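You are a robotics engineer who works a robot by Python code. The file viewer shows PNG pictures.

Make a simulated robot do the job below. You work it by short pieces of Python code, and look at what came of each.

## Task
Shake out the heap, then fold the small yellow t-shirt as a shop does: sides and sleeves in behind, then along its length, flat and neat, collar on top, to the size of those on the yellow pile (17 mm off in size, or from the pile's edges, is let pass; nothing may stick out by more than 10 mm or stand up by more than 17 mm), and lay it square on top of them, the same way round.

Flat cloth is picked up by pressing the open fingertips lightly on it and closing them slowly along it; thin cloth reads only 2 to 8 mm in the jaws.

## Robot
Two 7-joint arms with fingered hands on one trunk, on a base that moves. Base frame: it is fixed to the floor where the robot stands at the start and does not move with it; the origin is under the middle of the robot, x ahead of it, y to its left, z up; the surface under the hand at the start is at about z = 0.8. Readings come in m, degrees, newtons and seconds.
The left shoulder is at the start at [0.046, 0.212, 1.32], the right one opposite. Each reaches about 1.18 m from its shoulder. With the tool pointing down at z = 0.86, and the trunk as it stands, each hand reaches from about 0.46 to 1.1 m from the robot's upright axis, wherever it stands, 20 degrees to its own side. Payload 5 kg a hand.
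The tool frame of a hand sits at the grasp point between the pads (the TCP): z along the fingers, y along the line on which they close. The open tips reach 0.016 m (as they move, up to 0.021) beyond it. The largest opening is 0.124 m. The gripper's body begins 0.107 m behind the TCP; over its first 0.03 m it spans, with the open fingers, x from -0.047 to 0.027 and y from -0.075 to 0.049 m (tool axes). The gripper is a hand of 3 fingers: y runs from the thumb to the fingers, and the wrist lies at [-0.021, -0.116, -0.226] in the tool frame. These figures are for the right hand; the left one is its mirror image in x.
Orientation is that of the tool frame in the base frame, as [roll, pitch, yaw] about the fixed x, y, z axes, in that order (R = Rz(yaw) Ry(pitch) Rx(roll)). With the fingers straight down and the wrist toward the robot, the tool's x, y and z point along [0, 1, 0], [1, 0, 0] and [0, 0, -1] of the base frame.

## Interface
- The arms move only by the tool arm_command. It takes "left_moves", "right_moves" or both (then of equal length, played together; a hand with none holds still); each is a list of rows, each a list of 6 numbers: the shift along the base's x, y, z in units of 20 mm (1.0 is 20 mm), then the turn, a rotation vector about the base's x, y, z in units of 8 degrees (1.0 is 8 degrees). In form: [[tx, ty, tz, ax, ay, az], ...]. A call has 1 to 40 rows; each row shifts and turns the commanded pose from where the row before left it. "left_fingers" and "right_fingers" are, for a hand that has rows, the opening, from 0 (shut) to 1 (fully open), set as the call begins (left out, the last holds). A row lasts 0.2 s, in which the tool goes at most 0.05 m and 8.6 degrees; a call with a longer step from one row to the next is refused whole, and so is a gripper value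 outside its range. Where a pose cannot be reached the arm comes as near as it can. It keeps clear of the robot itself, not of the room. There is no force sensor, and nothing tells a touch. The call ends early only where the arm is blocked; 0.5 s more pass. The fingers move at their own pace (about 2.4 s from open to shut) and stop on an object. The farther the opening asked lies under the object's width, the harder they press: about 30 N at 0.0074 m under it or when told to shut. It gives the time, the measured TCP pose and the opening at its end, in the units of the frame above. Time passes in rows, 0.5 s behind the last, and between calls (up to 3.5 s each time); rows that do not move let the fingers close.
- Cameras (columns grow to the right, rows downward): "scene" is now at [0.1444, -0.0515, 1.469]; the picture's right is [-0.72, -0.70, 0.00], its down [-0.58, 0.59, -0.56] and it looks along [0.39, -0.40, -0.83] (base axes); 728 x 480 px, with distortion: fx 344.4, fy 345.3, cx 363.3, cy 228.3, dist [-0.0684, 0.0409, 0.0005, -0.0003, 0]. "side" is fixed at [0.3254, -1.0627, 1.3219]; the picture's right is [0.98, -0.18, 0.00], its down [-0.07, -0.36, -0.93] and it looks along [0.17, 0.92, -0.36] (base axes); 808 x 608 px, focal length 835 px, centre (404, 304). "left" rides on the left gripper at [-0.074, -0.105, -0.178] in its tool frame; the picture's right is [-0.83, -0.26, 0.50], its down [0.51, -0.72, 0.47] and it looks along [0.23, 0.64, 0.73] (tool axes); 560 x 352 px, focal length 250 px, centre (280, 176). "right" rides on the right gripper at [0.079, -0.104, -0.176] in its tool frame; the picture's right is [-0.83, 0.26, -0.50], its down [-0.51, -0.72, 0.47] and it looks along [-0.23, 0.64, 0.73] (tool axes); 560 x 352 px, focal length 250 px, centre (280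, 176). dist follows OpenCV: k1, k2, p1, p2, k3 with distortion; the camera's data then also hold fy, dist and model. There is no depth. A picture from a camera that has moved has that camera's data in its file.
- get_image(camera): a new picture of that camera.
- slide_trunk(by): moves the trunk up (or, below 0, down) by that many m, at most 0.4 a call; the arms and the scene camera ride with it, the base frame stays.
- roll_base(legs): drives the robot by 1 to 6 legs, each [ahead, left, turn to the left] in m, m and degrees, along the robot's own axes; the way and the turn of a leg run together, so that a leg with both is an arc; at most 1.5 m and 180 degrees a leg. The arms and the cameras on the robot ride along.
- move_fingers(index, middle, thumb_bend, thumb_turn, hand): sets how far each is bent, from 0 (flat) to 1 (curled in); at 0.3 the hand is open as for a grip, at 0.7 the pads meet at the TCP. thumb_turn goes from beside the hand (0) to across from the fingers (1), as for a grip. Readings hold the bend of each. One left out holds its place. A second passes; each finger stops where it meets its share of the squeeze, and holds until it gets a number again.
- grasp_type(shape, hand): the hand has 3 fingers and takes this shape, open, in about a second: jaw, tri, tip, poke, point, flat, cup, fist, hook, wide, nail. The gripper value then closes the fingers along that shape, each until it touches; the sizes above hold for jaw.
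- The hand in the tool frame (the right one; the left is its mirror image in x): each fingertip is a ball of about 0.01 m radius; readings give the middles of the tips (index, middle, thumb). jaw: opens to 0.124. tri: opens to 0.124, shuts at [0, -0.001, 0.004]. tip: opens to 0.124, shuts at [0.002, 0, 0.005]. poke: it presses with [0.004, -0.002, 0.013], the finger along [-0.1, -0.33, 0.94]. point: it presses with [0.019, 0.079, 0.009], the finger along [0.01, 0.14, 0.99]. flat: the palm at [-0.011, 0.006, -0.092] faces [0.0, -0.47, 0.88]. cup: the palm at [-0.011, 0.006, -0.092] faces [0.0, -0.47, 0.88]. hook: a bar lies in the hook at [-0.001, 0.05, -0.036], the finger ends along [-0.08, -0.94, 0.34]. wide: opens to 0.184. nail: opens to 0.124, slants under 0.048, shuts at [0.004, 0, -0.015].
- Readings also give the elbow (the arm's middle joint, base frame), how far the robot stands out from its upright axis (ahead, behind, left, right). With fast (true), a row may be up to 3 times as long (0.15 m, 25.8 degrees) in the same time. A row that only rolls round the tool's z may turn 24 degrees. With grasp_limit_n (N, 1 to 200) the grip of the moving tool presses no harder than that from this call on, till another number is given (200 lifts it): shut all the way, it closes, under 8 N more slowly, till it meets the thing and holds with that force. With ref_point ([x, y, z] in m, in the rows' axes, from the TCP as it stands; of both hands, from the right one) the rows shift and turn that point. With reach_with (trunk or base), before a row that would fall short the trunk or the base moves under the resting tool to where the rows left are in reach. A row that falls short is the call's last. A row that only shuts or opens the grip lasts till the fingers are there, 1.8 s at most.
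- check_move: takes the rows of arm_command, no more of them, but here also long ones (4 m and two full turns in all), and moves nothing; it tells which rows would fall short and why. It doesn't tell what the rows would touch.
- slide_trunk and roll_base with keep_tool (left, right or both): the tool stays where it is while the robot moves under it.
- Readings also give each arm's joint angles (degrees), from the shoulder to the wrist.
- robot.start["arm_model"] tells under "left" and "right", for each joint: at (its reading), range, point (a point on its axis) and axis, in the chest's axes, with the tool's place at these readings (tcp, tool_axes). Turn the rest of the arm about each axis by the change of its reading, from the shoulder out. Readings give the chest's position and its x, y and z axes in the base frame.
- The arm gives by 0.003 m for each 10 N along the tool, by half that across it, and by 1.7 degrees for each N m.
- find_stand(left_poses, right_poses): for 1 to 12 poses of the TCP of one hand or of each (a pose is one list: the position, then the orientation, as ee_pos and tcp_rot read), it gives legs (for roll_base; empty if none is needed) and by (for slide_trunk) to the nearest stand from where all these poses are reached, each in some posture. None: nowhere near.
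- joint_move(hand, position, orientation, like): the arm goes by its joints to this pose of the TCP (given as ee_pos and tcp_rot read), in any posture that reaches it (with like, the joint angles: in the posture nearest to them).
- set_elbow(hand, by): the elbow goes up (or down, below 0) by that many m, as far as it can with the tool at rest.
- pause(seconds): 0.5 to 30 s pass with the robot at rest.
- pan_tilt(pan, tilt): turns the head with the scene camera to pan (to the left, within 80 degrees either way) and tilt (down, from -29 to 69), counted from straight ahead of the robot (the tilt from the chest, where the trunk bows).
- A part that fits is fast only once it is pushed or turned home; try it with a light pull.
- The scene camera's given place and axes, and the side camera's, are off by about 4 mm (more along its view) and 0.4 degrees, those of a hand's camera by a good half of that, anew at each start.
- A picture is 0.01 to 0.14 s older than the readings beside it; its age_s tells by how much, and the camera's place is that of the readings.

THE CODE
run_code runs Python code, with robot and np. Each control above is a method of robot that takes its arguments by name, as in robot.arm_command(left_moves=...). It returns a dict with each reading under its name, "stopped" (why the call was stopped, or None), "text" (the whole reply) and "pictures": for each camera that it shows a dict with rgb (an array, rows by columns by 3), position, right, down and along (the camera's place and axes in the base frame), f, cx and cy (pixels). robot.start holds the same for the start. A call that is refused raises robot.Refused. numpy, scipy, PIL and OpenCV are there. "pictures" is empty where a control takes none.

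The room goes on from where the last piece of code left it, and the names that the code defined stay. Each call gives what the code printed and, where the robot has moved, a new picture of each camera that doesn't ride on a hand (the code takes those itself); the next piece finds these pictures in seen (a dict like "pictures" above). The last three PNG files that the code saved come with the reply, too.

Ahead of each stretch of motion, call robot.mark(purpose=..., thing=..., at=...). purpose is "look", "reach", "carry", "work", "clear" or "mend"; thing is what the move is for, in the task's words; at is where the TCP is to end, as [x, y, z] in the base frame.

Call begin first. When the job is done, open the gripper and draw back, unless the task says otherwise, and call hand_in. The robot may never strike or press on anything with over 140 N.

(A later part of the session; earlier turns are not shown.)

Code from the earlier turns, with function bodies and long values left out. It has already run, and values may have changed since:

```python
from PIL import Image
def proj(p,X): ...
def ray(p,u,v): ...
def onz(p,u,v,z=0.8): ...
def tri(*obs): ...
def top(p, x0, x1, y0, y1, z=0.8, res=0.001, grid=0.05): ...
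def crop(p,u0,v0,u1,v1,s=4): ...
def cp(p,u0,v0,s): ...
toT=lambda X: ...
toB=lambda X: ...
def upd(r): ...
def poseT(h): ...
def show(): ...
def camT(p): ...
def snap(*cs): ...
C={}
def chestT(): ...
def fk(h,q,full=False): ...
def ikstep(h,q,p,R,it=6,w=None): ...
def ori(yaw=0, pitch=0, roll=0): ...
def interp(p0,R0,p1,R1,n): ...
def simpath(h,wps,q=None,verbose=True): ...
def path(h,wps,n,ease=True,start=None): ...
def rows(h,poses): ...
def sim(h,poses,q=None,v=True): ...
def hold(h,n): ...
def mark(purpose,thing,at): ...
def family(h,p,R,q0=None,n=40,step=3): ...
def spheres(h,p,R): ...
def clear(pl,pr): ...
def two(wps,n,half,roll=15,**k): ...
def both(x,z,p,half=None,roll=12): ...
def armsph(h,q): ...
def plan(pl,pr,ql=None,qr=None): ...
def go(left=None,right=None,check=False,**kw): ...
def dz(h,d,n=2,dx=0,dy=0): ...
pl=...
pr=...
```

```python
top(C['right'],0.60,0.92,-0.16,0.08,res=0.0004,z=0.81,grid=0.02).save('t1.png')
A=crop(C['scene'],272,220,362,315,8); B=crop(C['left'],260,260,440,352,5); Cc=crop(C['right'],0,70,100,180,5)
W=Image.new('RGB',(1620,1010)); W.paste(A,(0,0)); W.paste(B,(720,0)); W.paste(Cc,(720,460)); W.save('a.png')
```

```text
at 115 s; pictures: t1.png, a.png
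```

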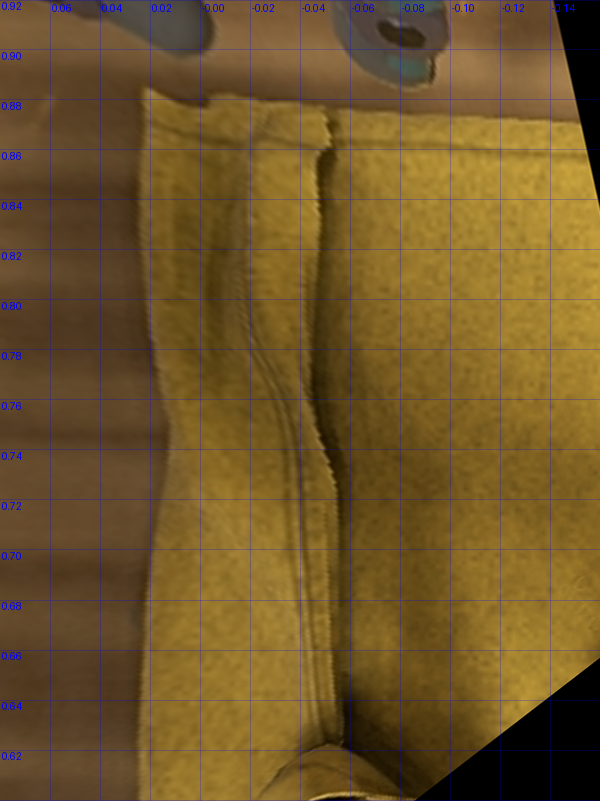

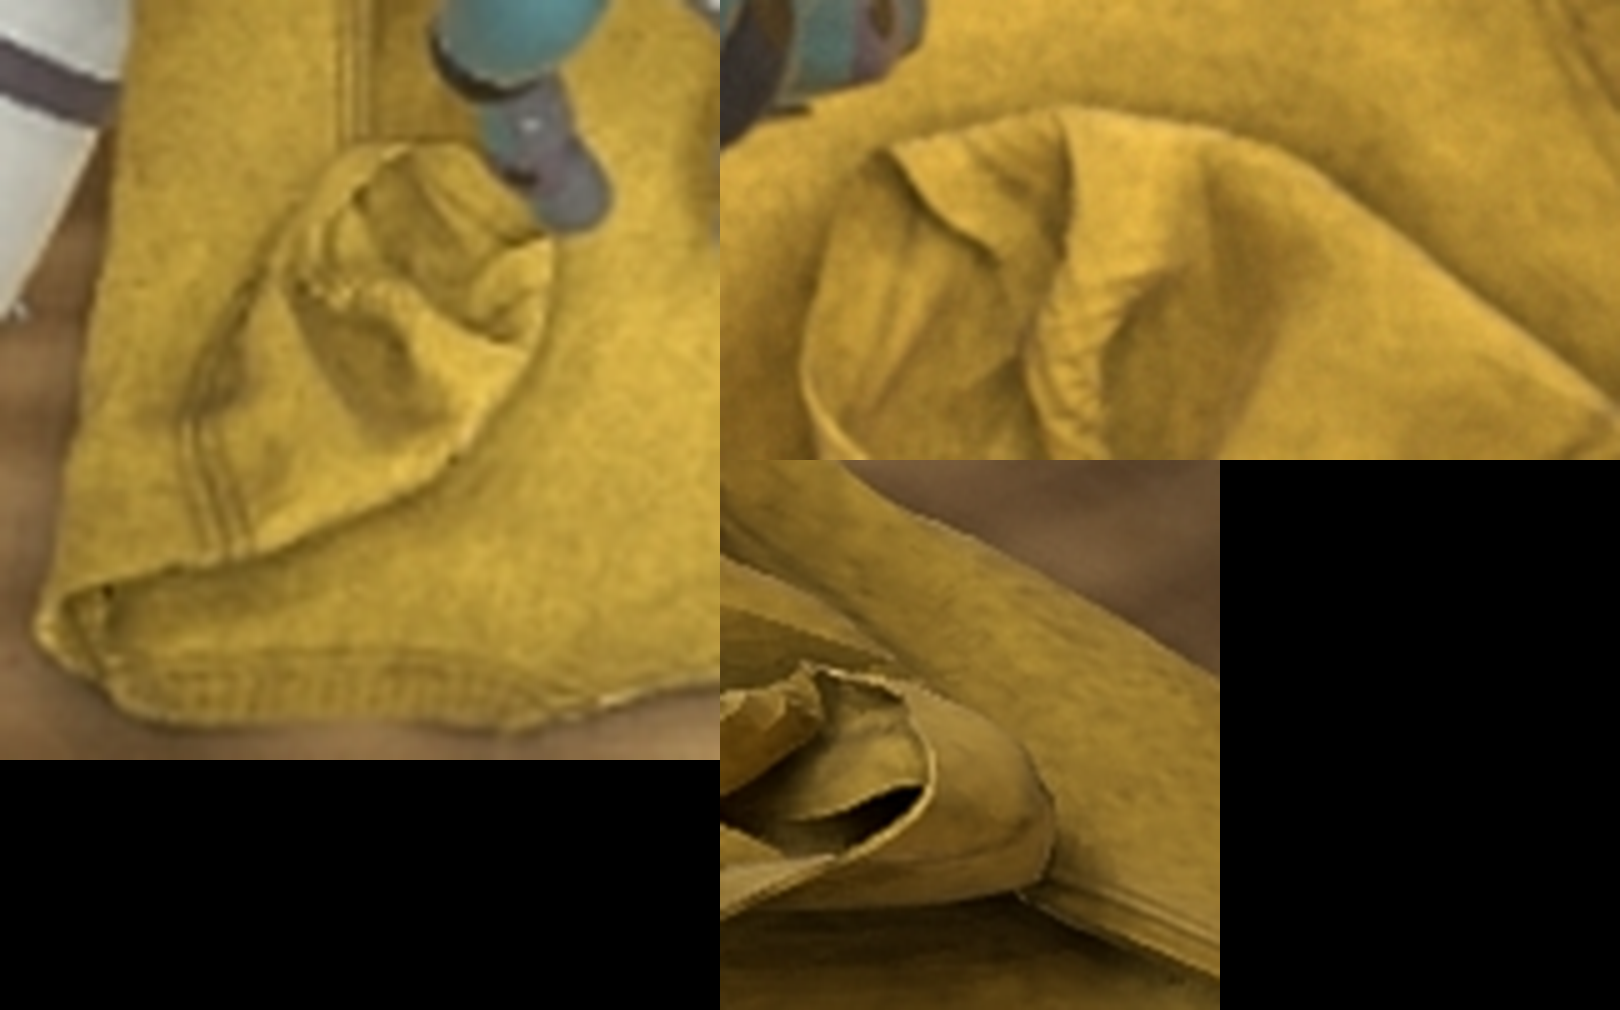

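```python
pl=path('left',[([0.625,-0.015,0.865],ori(-45,0))],9)
plan(pl,hold('right',9))
mark('reach','t-shirt left flap',[0.625,-0.015,0.825])
go(left=pl,lf=0.05)
snap()
top(C['scene'],0.44,0.92,-0.34,0.2,res=0.0005,z=0.81).save('t1.png')
A=crop(C['scene'],280,155,350,235,8); B=crop(C['side'],600,420,760,500,6); Cc=crop(C['right'],160,165,300,275,5)
W=Image.new('RGB',(1520,1030)); W.paste(A,(0,0)); W.paste(B,(560,0)); W.paste(Cc,(560,480)); W.save('a.png')
Image.fromarray(C['left']['rgb']).resize((1120,704),Image.LANCZOS).save('l.png')
```

```text
arm-arm 0.122  maxY 0.287 elbowY 0.222 table 0.124 under shelf z 1.17 err 0.0000 q6 -96 
   ql [ 35.  23. -14. 111.  43. -84. -19.] qr [ 81.  20. -68.  60. 108. -51. -70.] elbows [0.18 0.22 0.9 ] [ 0.44 -0.52  1.12]
left meas-cmd mm [ 0.2  1.  -0.4] deg [-0.2  0.1  0.1] tips [[-0.0081, 0.0132, 0.0048], [0.0149, 0.0124, 0.0041], [0.0001, -0.0132, 0.0038]] bend [0.68, 0.68, 0.69, 1.0]
t 117.1 stopped None base [-0.0791, -0.1541, -19.8] chest [ 0.0069 -0.1698  1.3261]
left p [ 0.6252 -0.014   0.8646] y [ 0.71 -0.71  0.  ] z [-0. -0. -1.] gap 0.0042 elbow [0.181 0.22  0.902] q [34.5, 22.7, -12.9, 110.9, 42.7, -84.5, -19.6]
right p [ 0.8397 -0.11    0.8989] y [0.08 0.95 0.31] z [ 0.14  0.29 -0.94] gap 0.026 elbow [ 0.441 -0.516  1.12 ] q [81.2, 20.3, -67.7, 59.7, 108.5, -51.1, -69.7]
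at 117 s; pictures: scene, side, t1.png, a.png, l.png
```

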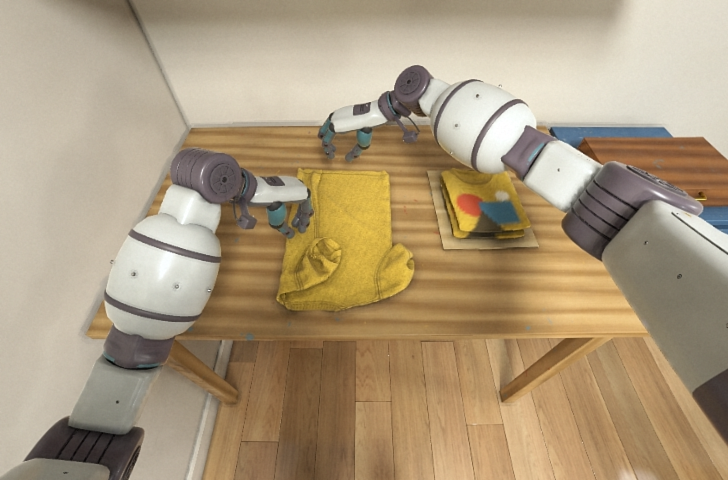

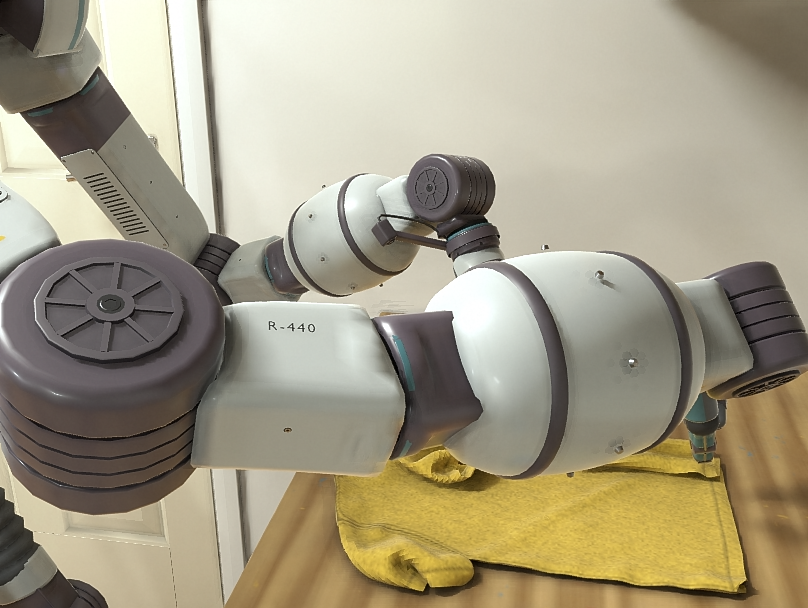

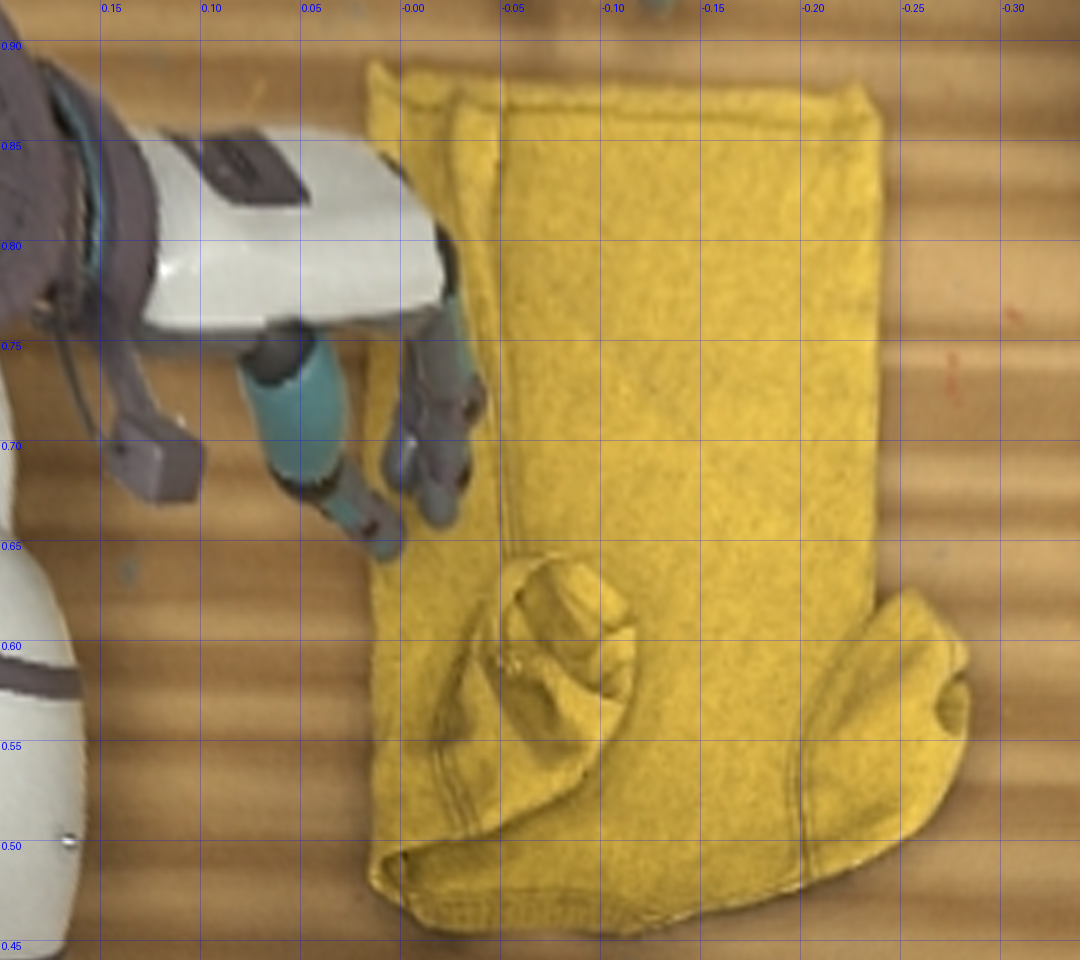

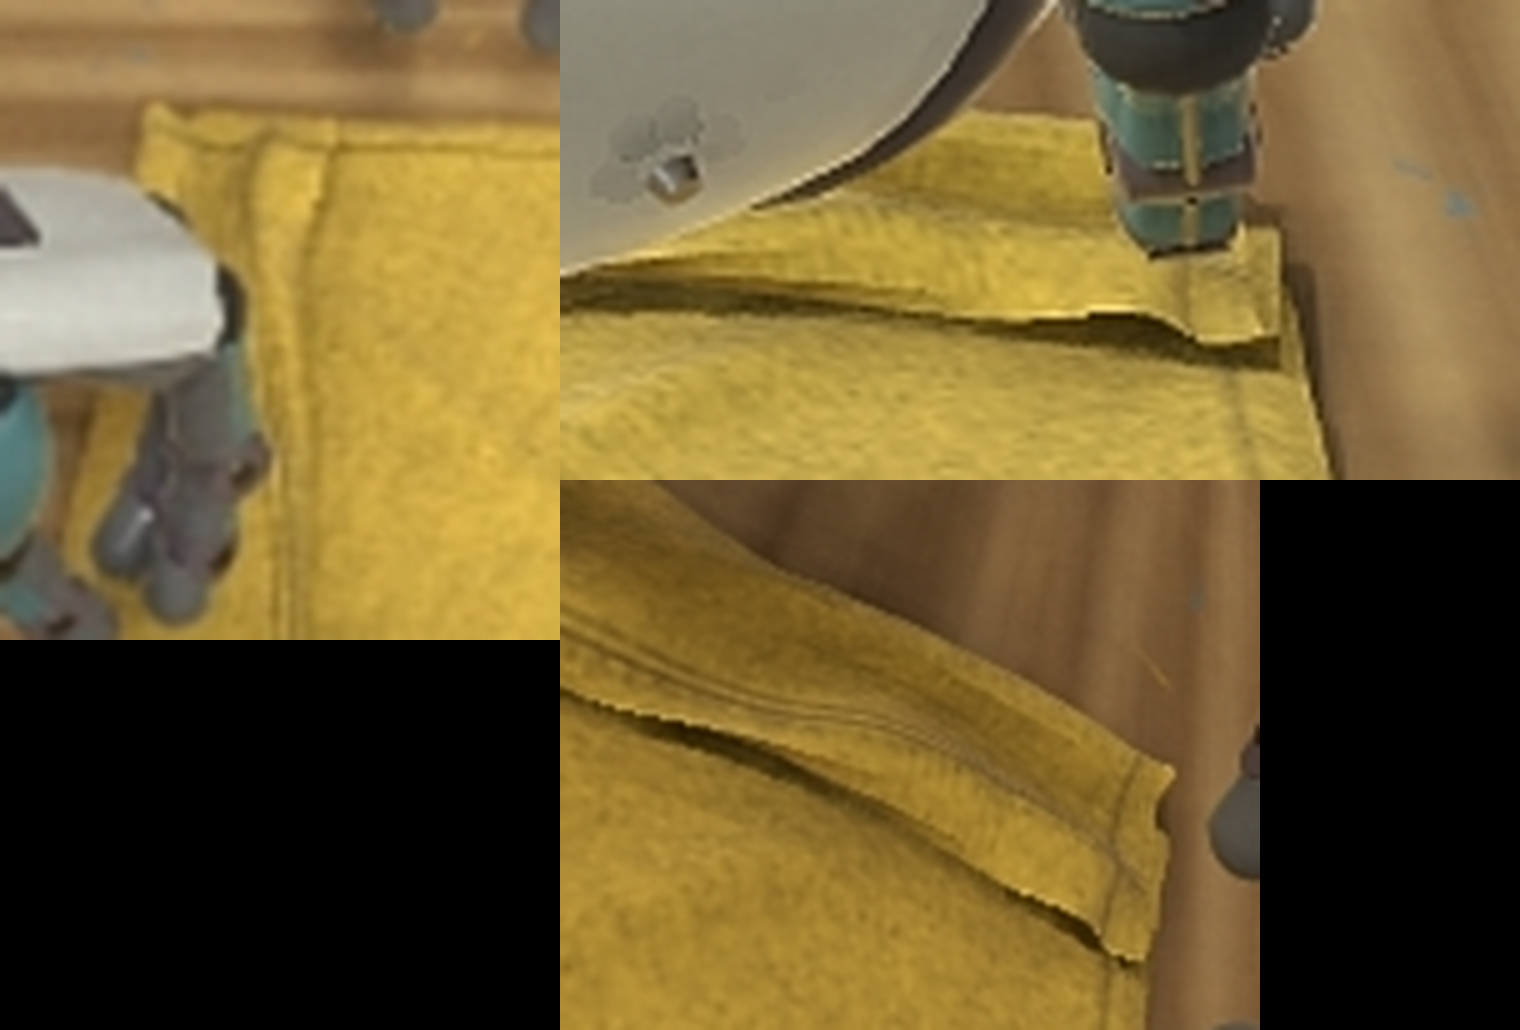

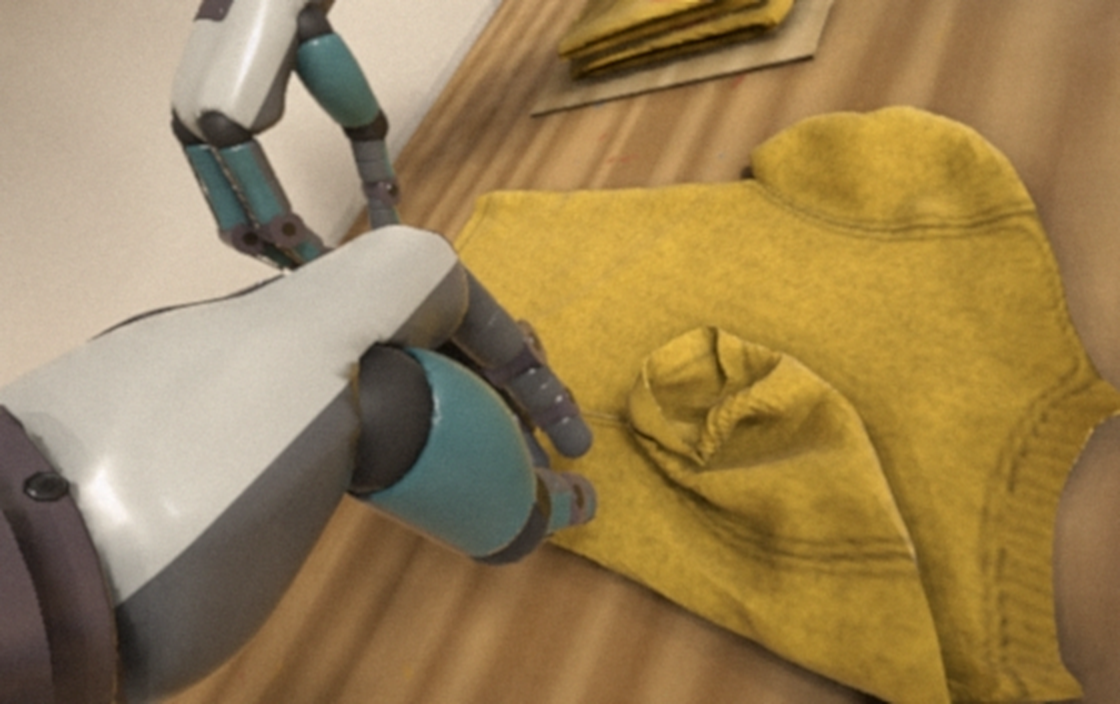

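```python
A=crop(C['scene'],290,228,360,298,10); B=crop(C['left'],300,145,460,300,5)
W=Image.new('RGB',(1500,780)); W.paste(A,(0,0)); W.paste(B,(700,0)); W.save('a.png')
A=crop(C['scene'],365,235,425,305,10); B=crop(C['left'],365,45,535,130,4); Cc=crop(C['side'],330,510,490,600,5)
W=Image.new('RGB',(1400,800)); W.paste(A,(0,0)); W.paste(B,(600,0)); W.paste(Cc,(600,345)); W.save('b.png')
```

```text
at 117 s; pictures: a.png, b.png
```

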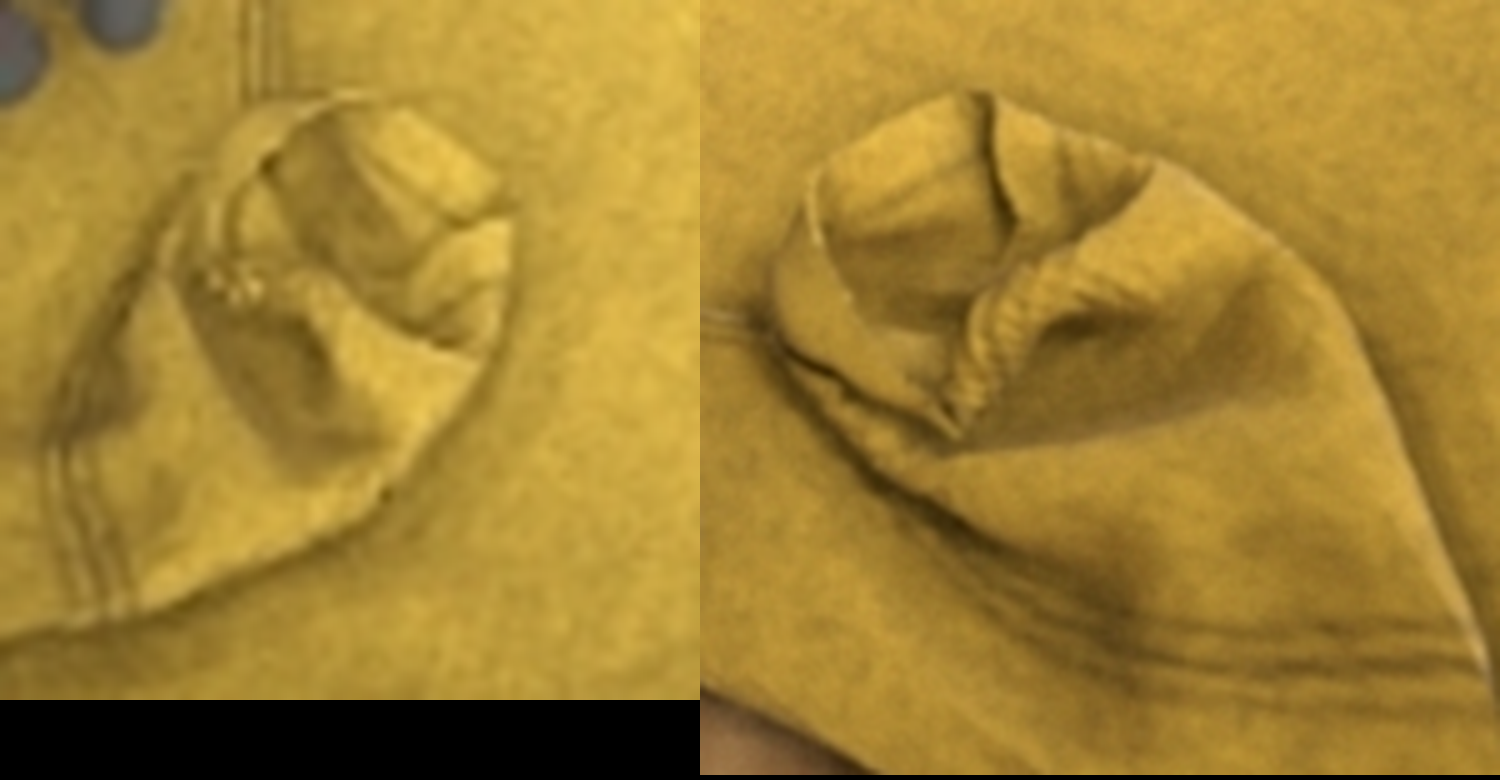

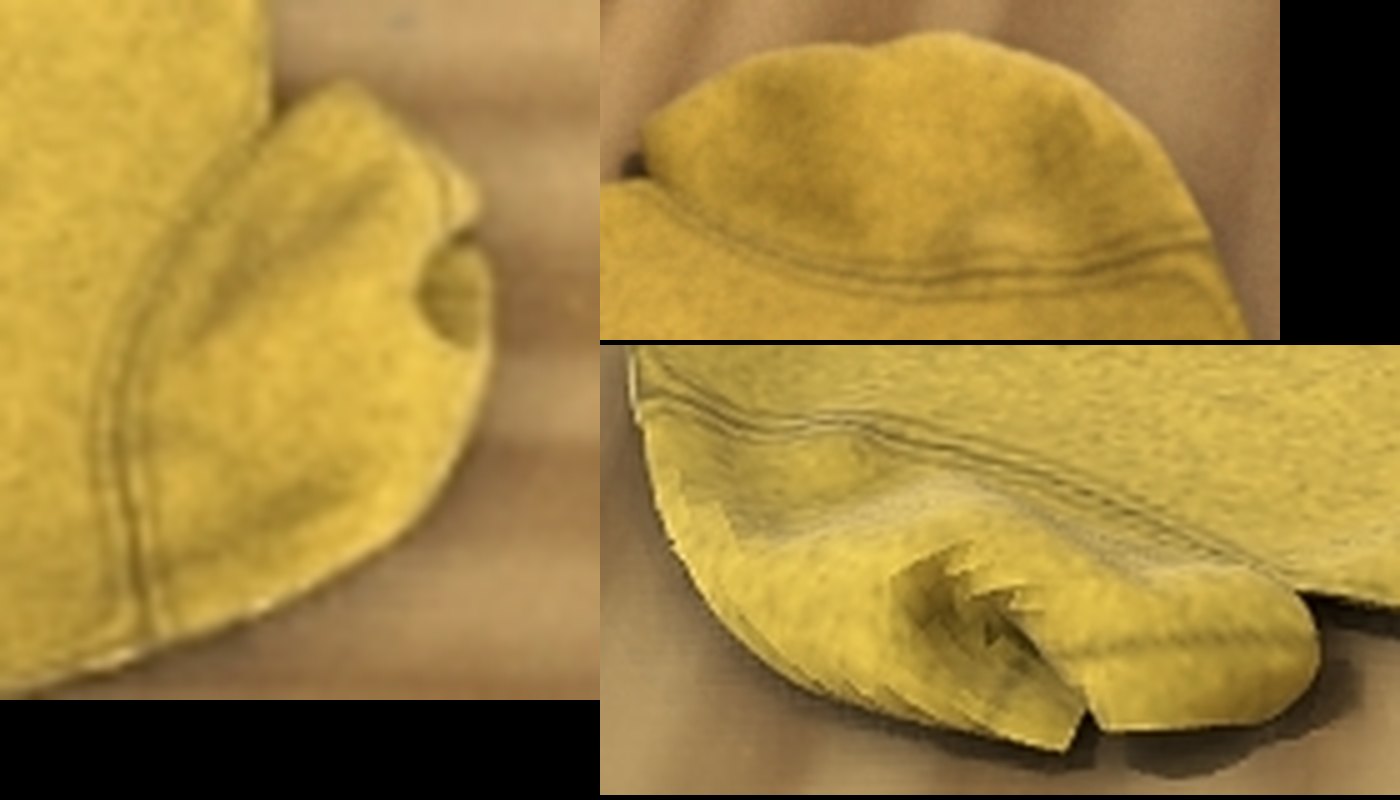

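```python
S=cp(C['scene'],290,228,10); L0=cp(C['left'],300,145,5); L=lambda U,V:L0(U-700,V)
for n,a,b in[('corner',(510,222),(990,92)),('ridge end',(478,362),(1155,160)),('ridge in',(240,290),(960,425)),('ridge mid',(320,285),(1010,290)),('rim',(340,97),(815,190)),('shoulder',(110,615),(1480,665)),('bend',(385,495),(1325,290)),('armpit',(255,100),(775,325)),('armhole',(65,430),(1130,650)),('hollow',(330,400),(1200,320))]:
    print(n,*tri(S(*a),L(*b)))
S=cp(C['scene'],365,235,10); D0=cp(C['side'],330,510,5); D=lambda U,V:D0(U-600,V-345); L0=cp(C['left'],365,45,4); L=lambda U,V:L0(U-600,V)
for n,a,b in[('corner',(485,255),(1068,748)),('notch',(472,210),(1105,728)),('shoulder',(150,638),(640,395)),('armpit',(270,120),(1295,592)),('dent top',(420,290),(965,548))]:
    print('R',n,*tri(S(*a),D(*b)))
print(tri(S(150,638),L(1210,243)), tri(S(270,120),L(650,178)))
```

```text
corner [ 0.6024 -0.1177  0.816 ] [array([ 0.1, -0.3]), array([0.5, 0.4])]
ridge end [ 0.568  -0.1112  0.8088] [array([-0.,  0.]), array([-0., -0.])]
ridge in [ 0.5954 -0.0518  0.7938] [array([-0.5,  0.7]), array([-1.2, -1.5])]
ridge mid [ 0.5848 -0.0747  0.8152] [array([ 0. , -0.1]), array([0.1, 0.1])]
rim [ 0.6214 -0.0787  0.8378] [array([ 0., -0.]), array([0., 0.])]
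shoulder [ 0.501  -0.0347  0.8129] [array([-0.3,  0.2]), array([-0.5, -1. ])]
bend [ 0.5339 -0.0915  0.807 ] [array([-0.2,  0.3]), array([-0.5, -0.6])]
armpit [ 0.632  -0.0553  0.8184] [array([-0.3,  1. ]), array([-1.7, -1.5])]
armhole [ 0.5479 -0.0188  0.8109] [array([-0.4,  0.4]), array([-0.7, -1.4])]
hollow [ 0.5515 -0.0782  0.8162] [array([-0.5,  0.7]), array([-1.5, -1.8])]
R corner [ 0.582  -0.2847  0.8035] [array([-0.2, -0.3]), array([-0.7,  0.4])]
R notch [ 0.5897 -0.2826  0.8083] [array([0.2, 0.3]), array([ 0.7, -0.5])]
R shoulder [ 0.4823 -0.2039  0.8103] [array([-0.3, -0.5]), array([-1.1,  0.6])]
R armpit [ 0.6187 -0.2368  0.8054] [array([-0.1, -0.3]), array([-0.6,  0.4])]
R dent top [ 0.5584 -0.2647  0.8283] [array([-0.5, -0.9]), array([-2. ,  1.3])]
(array([ 0.4824, -0.2042,  0.8059]), [array([-0.2,  0.4]), array([-0.8, -0.7])]) (array([ 0.6194, -0.2373,  0.8027]), [array([-0. ,  0.1]), array([-0.2, -0.1])])
at 117 s; pictures: none, as the robot has not moved
```

```python
RL=ori(-25,8,-25)
pl=path('left',[([0.60,0.0,0.845],RL),([0.60,-0.002,0.8235],RL)],16)
pr=path('right',[([0.72,-0.17,0.91],ori(80,10)),([0.60,-0.125,0.875],ori(80,5)),([0.592,-0.112,0.85],ori(80,5))],16)
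ql,qr=plan(pl,pr)
pr2=path('right',[([0.592,-0.112,0.823],ori(80,5)),([0.56,-0.135,0.83],ori(40,15))],10,start=pr[-1])
plan([pl[-1]]*10,pr2,ql,qr)
go(left=pl+[pl[-1]]*10,right=pr+pr2,check=True)
```

```text
arm-arm 0.048  maxY 0.284 elbowY 0.219 table 0.078 under shelf z 1.18 err 0.0000 q6 -84 
   ql [ 23.  16.   2. 108.  53. -76. -12.] qr [ 80.  36. -85. 102.  78. -43. -20.] elbows [0.1  0.18 0.87] [ 0.38 -0.64  1.13]
arm-arm 0.044  maxY 0.247 elbowY 0.179 table 0.078 under shelf z 0.00 err 0.0000 q6 -76 
   ql [ 23.  16.   2. 108.  53. -76. -12.] qr [ 55.  40. -69. 119.  17. -50.  40.] elbows [0.1  0.18 0.87] [ 0.26 -0.67  1.02]
sim left err 0.000 elbow [0.098 0.179 0.866] maxY 0.219 minZ 0.866 q [ 23.  16.   2. 108.  53. -76. -12.] q6min -84
  max step 0.009 m 2.9 deg
sim right err 0.000 elbow [ 0.264 -0.666  1.016] maxY -0.532 minZ 1.016 q [ 55.  40. -69. 119.  17. -50.  40.] q6min -51
  max step 0.026 m 5.9 deg
every row is in reach
left fingertips at the last pose, as now bent (base frame): [[0.567, -0.221, 0.824], [0.582, -0.206, 0.814], [0.554, -0.197, 0.818]]
right fingertips at the last pose, as now bent (base frame): [[0.499, -0.302, 0.83], [0.508, -0.323, 0.83], [0.461, -0.324, 0.82]]
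at 117 s; pictures: scene, side
```

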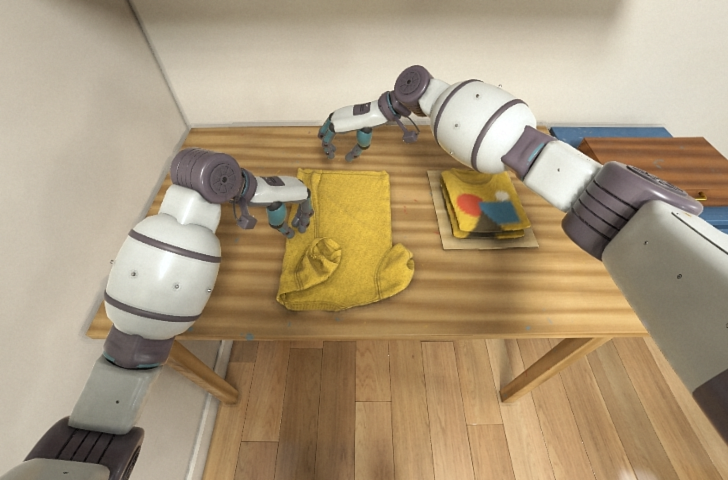

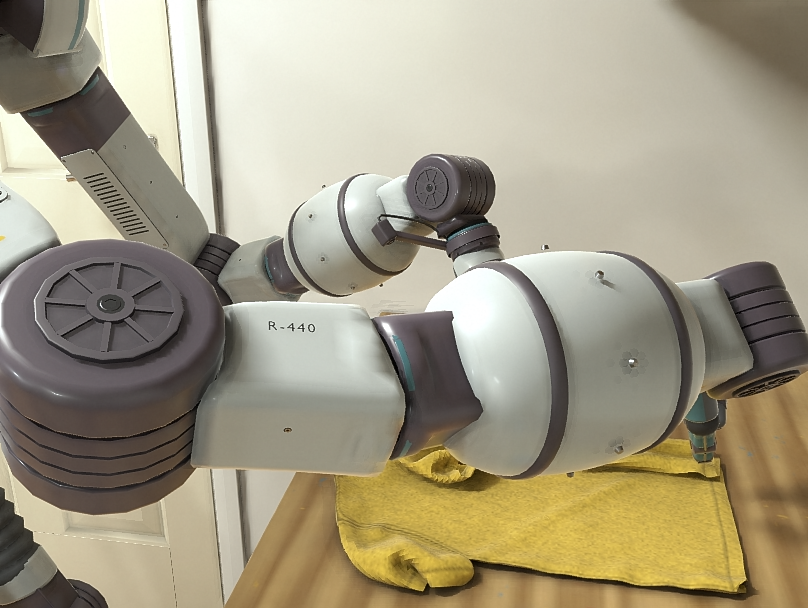

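```python
pl=path('left',[([0.60,-0.01,0.845],RL),([0.60,-0.011,0.8235],RL)],16)
pr=path('right',[([0.72,-0.17,0.91],ori(80,10)),([0.60,-0.125,0.875],ori(80,5)),([0.592,-0.112,0.846],ori(80,5))],16)
plan(pl,pr)
mark('mend','t-shirt left sleeve',[0.592,-0.112,0.823])
go(left=pl,right=pr,rf=0.22)
snap()
crop(C['right'],150,130,400,352,4).save('r.png')
crop(C['left'],230,120,480,352,4).save('l.png')
```

```text
arm-arm 0.039  maxY 0.283 elbowY 0.218 table 0.078 under shelf z 1.18 err 0.0000 q6 -84 
   ql [ 23.  16.   1. 108.  53. -75. -11.] qr [ 80.  36. -85. 102.  78. -43. -20.] elbows [0.1  0.17 0.86] [ 0.38 -0.64  1.13]
left meas-cmd mm [ 0.  -0.   0.7] deg [ 0.  -0.  -0.3] tips [[-0.0081, 0.0132, 0.0048], [0.0149, 0.0124, 0.0041], [0.0001, -0.0132, 0.0038]] bend [0.68, 0.68, 0.69, 1.0]
right meas-cmd mm [ 0.1  0.2 -0.7] deg [ 0.1 -0.  -0.1] tips [[0.0076, 0.0227, 0.0048], [-0.015, 0.0229, 0.0046], [0.0, -0.0236, 0.0033]] bend [0.61, 0.61, 0.61, 1.0]
t 120.7 stopped None base [-0.0791, -0.1542, -19.8] chest [ 0.0068 -0.17    1.326 ]
left p [ 0.6    -0.011   0.8242] y [ 0.9  -0.42  0.14] z [-0.07 -0.44 -0.9 ] gap 0.0039 elbow [0.1   0.174 0.865] q [23.4, 16.0, 1.0, 108.1, 52.8, -75.6, -11.4]
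right p [ 0.5921 -0.1118  0.8453] y [0.17 0.98 0.09] z [ 0.02  0.09 -1.  ] gap 0.0278 elbow [ 0.384 -0.636  1.127] q [79.9, 36.2, -84.8, 102.1, 78.2, -42.8, -20.1]
at 121 s; pictures: scene, side, r.png, l.png
```

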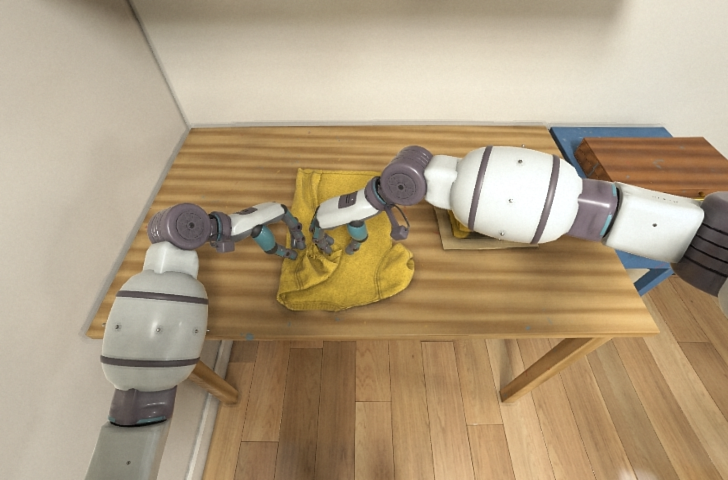

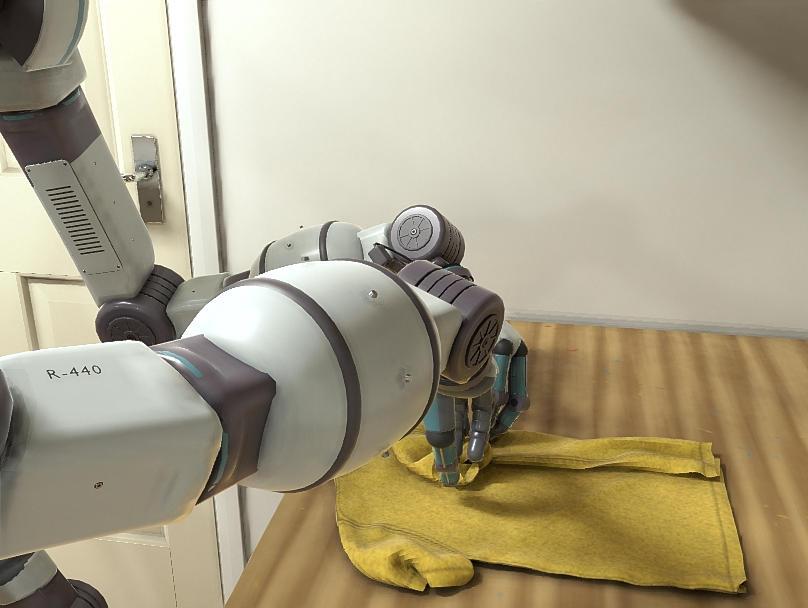

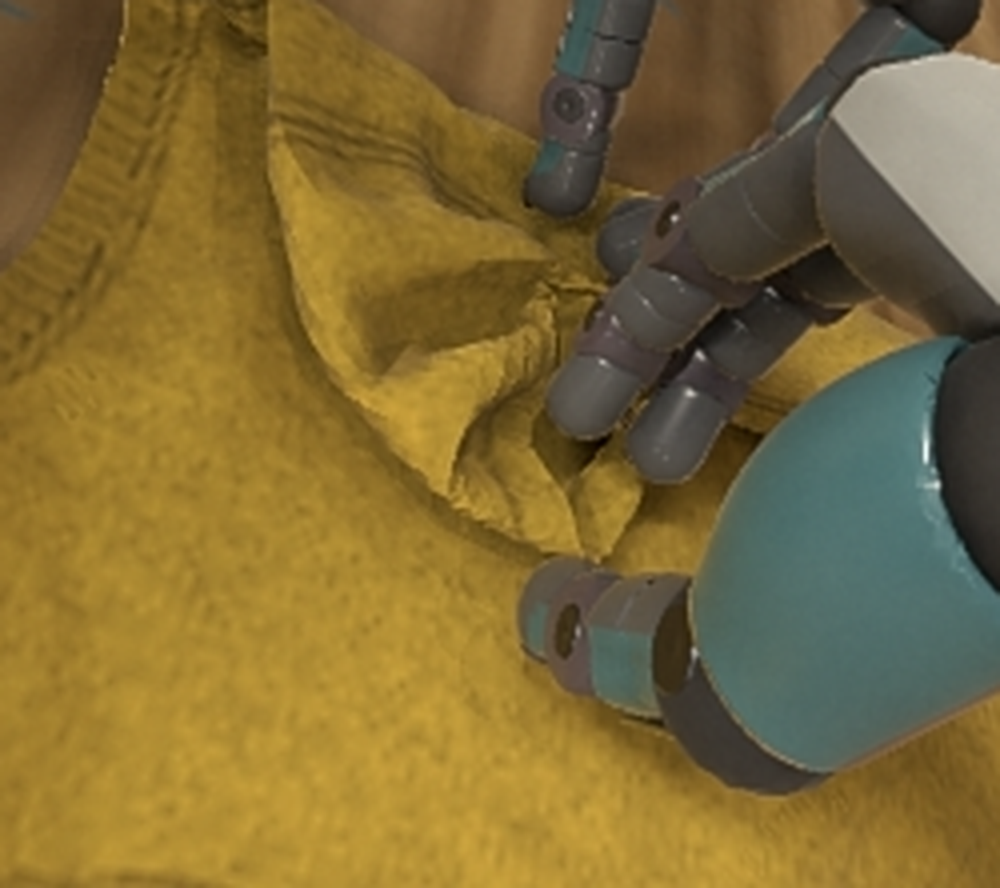

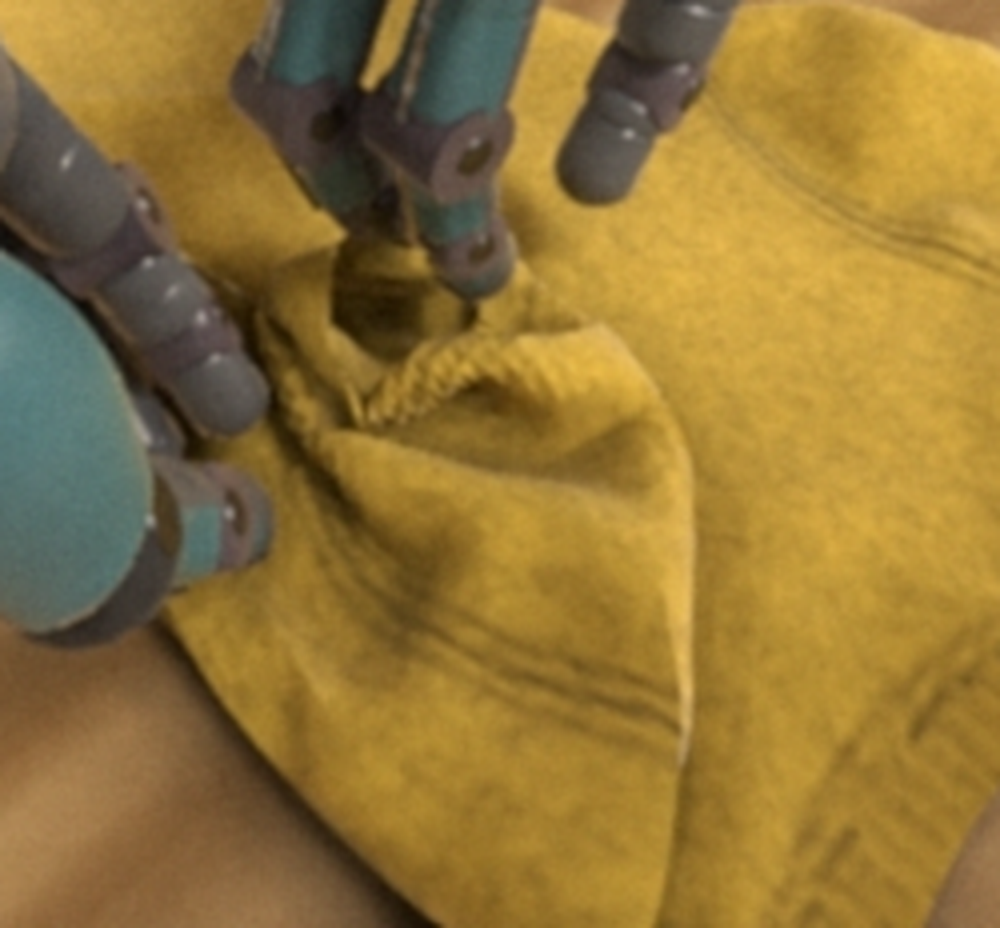

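```python
go(left=dz('left',-0.0007,4),right=path('right',[([0.588,-0.112,0.8235],ori(80,3))],4))
go(right=hold('right',4),rf=0)
snap('right'); crop(C['right'],150,130,400,352,3).save('r0.png')
pr=path('right',[([0.582,-0.12,0.836],ori(70,8)),([0.562,-0.134,0.833],ori(50,15))],8)
go(right=pr)
snap()
crop(C['right'],150,130,400,352,4).save('r.png')
crop(C['left'],230,120,480,352,4).save('l.png')
```

```text
left meas-cmd mm [-0.1  0.3  0.2] deg [ 0.  -0.  -0.3] tips [[-0.0081, 0.0132, 0.0048], [0.015, 0.0138, 0.0054], [0.0001, -0.0132, 0.0038]] bend [0.68, 0.68, 0.69, 1.0]
right meas-cmd mm [ 0.   0.3 -0.5] deg [ 0.3 -0.2 -0.1] tips [[0.0076, 0.0227, 0.0048], [-0.015, 0.0229, 0.0046], [0.0, -0.0236, 0.0033]] bend [0.61, 0.61, 0.61, 1.0]
t 122.0 stopped None base [-0.0791, -0.1542, -19.8] chest [ 0.0068 -0.1698  1.3259]
left p [ 0.5999 -0.0107  0.823 ] y [ 0.9  -0.42  0.14] z [-0.07 -0.44 -0.9 ] gap 0.0047 elbow [0.099 0.175 0.865] q [23.4, 16.1, 1.0, 108.1, 52.8, -75.5, -11.4]
right p [ 0.588  -0.1117  0.823 ] y [0.17 0.98 0.06] z [ 0.01  0.06 -1.  ] gap 0.0278 elbow [ 0.384 -0.629  1.118] q [79.0, 35.3, -85.7, 101.1, 75.8, -43.1, -19.1]
right meas-cmd mm [-0.2  0.2 -0.6] deg [ 0.3 -0.2 -0.1] tips [[0.0081, 0.0067, 0.0057], [-0.0154, 0.0067, 0.0052], [-0.0002, -0.0114, 0.0039]] bend [0.7, 0.7, 0.69, 1.0]
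t 123.3 stopped None base [-0.0791, -0.1542, -19.8] chest [ 0.0068 -0.1698  1.3259]
left p [ 0.5999 -0.0107  0.823 ] y [ 0.9  -0.42  0.14] z [-0.07 -0.44 -0.9 ] gap 0.0044 elbow [0.099 0.175 0.865] q [23.4, 16.0, 1.0, 108.1, 52.8, -75.5, -11.4]
right p [ 0.5878 -0.1118  0.8229] y [0.17 0.98 0.06] z [ 0.01  0.06 -1.  ] gap 0.0 elbow [ 0.384 -0.629  1.118] q [79.0, 35.4, -85.7, 101.2, 75.9, -43.1, -19.1]
right meas-cmd mm [-0.3 -0.3 -0.1] deg [ 0.3  0.3 -0. ] tips [[0.0101, 0.003, 0.0046], [-0.0179, 0.0002, 0.0039], [-0.0012, -0.0065, 0.0031]] bend [0.7, 0.72, 0.7, 1.0]
t 126.4 stopped None base [-0.0791, -0.1542, -19.8] chest [ 0.0066 -0.1699  1.3262]
left p [ 0.5999 -0.0109  0.8232] y [ 0.9  -0.42  0.14] z [-0.07 -0.44 -0.9 ] gap 0.0044 elbow [0.099 0.175 0.865] q [23.3, 16.0, 1.0, 108.0, 52.8, -75.4, -11.5]
right p [ 0.5617 -0.1343  0.8329] y [0.62 0.74 0.26] z [ 0.16  0.2  -0.97] gap 0.0 elbow [ 0.279 -0.679  1.041] q [59.2, 42.3, -71.4, 116.6, 29.9, -41.6, 28.0]
at 127 s; pictures: scene, side, r0.png, r.png, l.png
```

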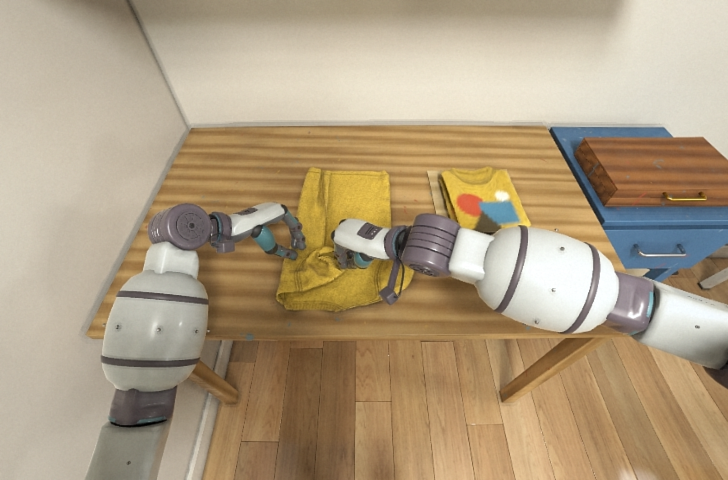

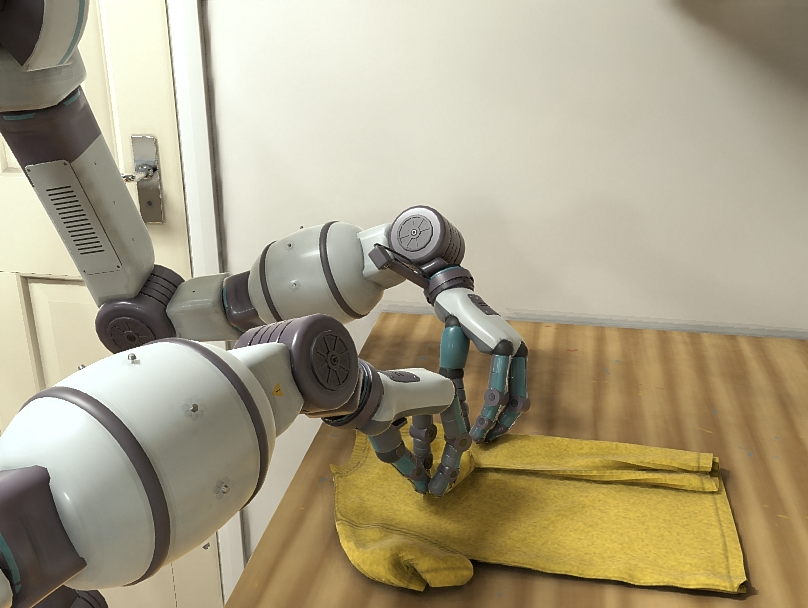

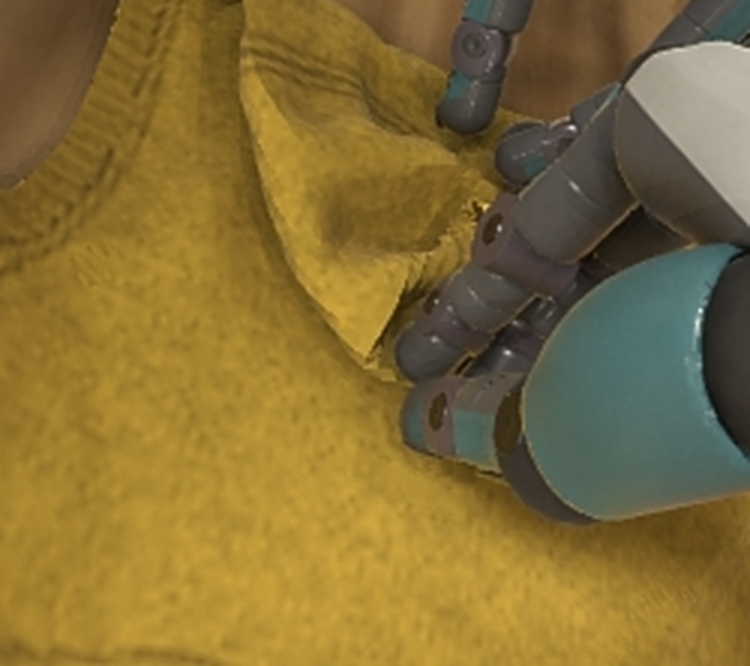

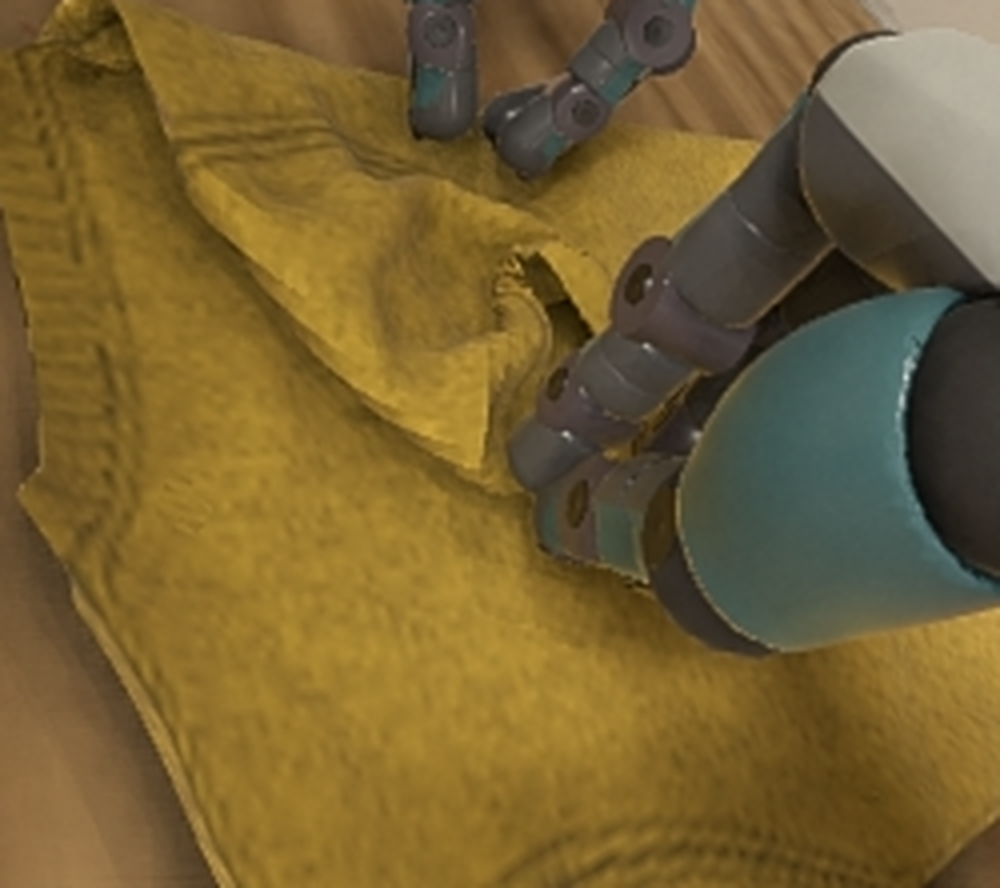

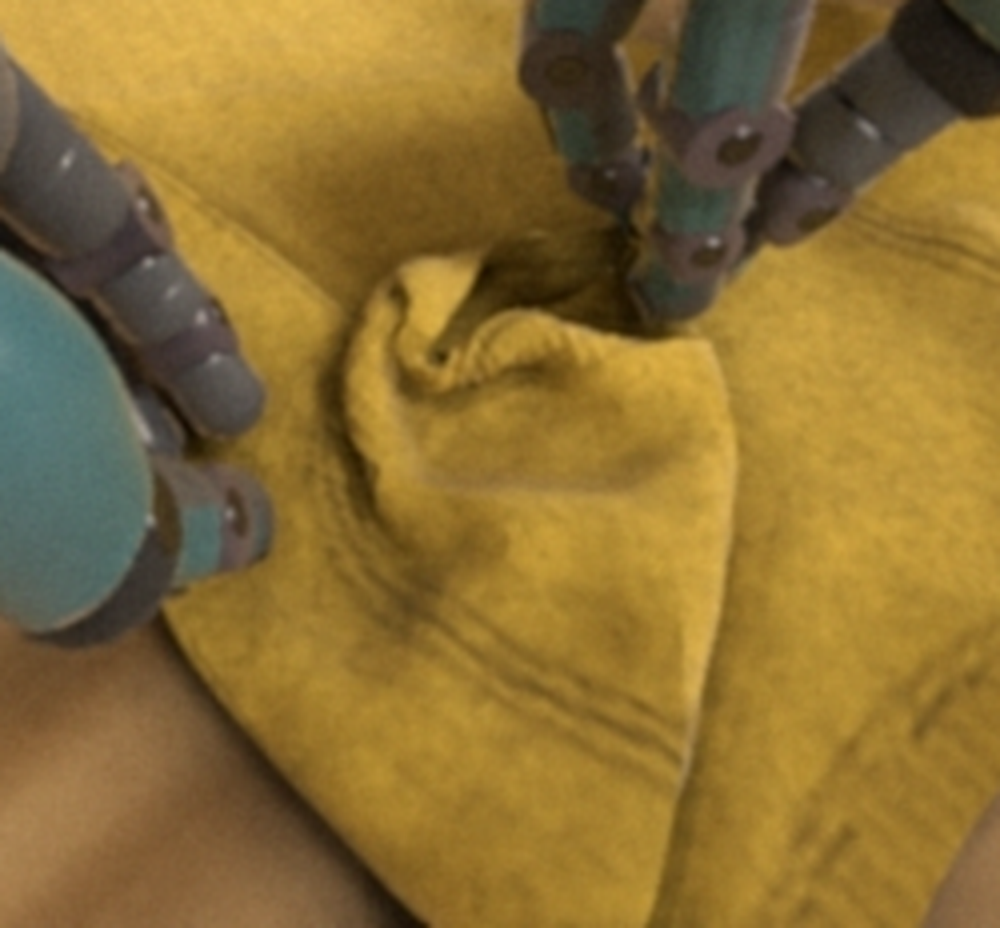

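```python
top(C['scene'],0.44,0.92,-0.34,0.2,res=0.0005,z=0.81).save('t1.png')
crop(C['side'],440,410,760,520,4).save('a.png')
Image.fromarray(C['right']['rgb']).resize((1120,704),Image.LANCZOS).save('r.png')
```

```text
at 127 s; pictures: t1.png, a.png, r.png
```

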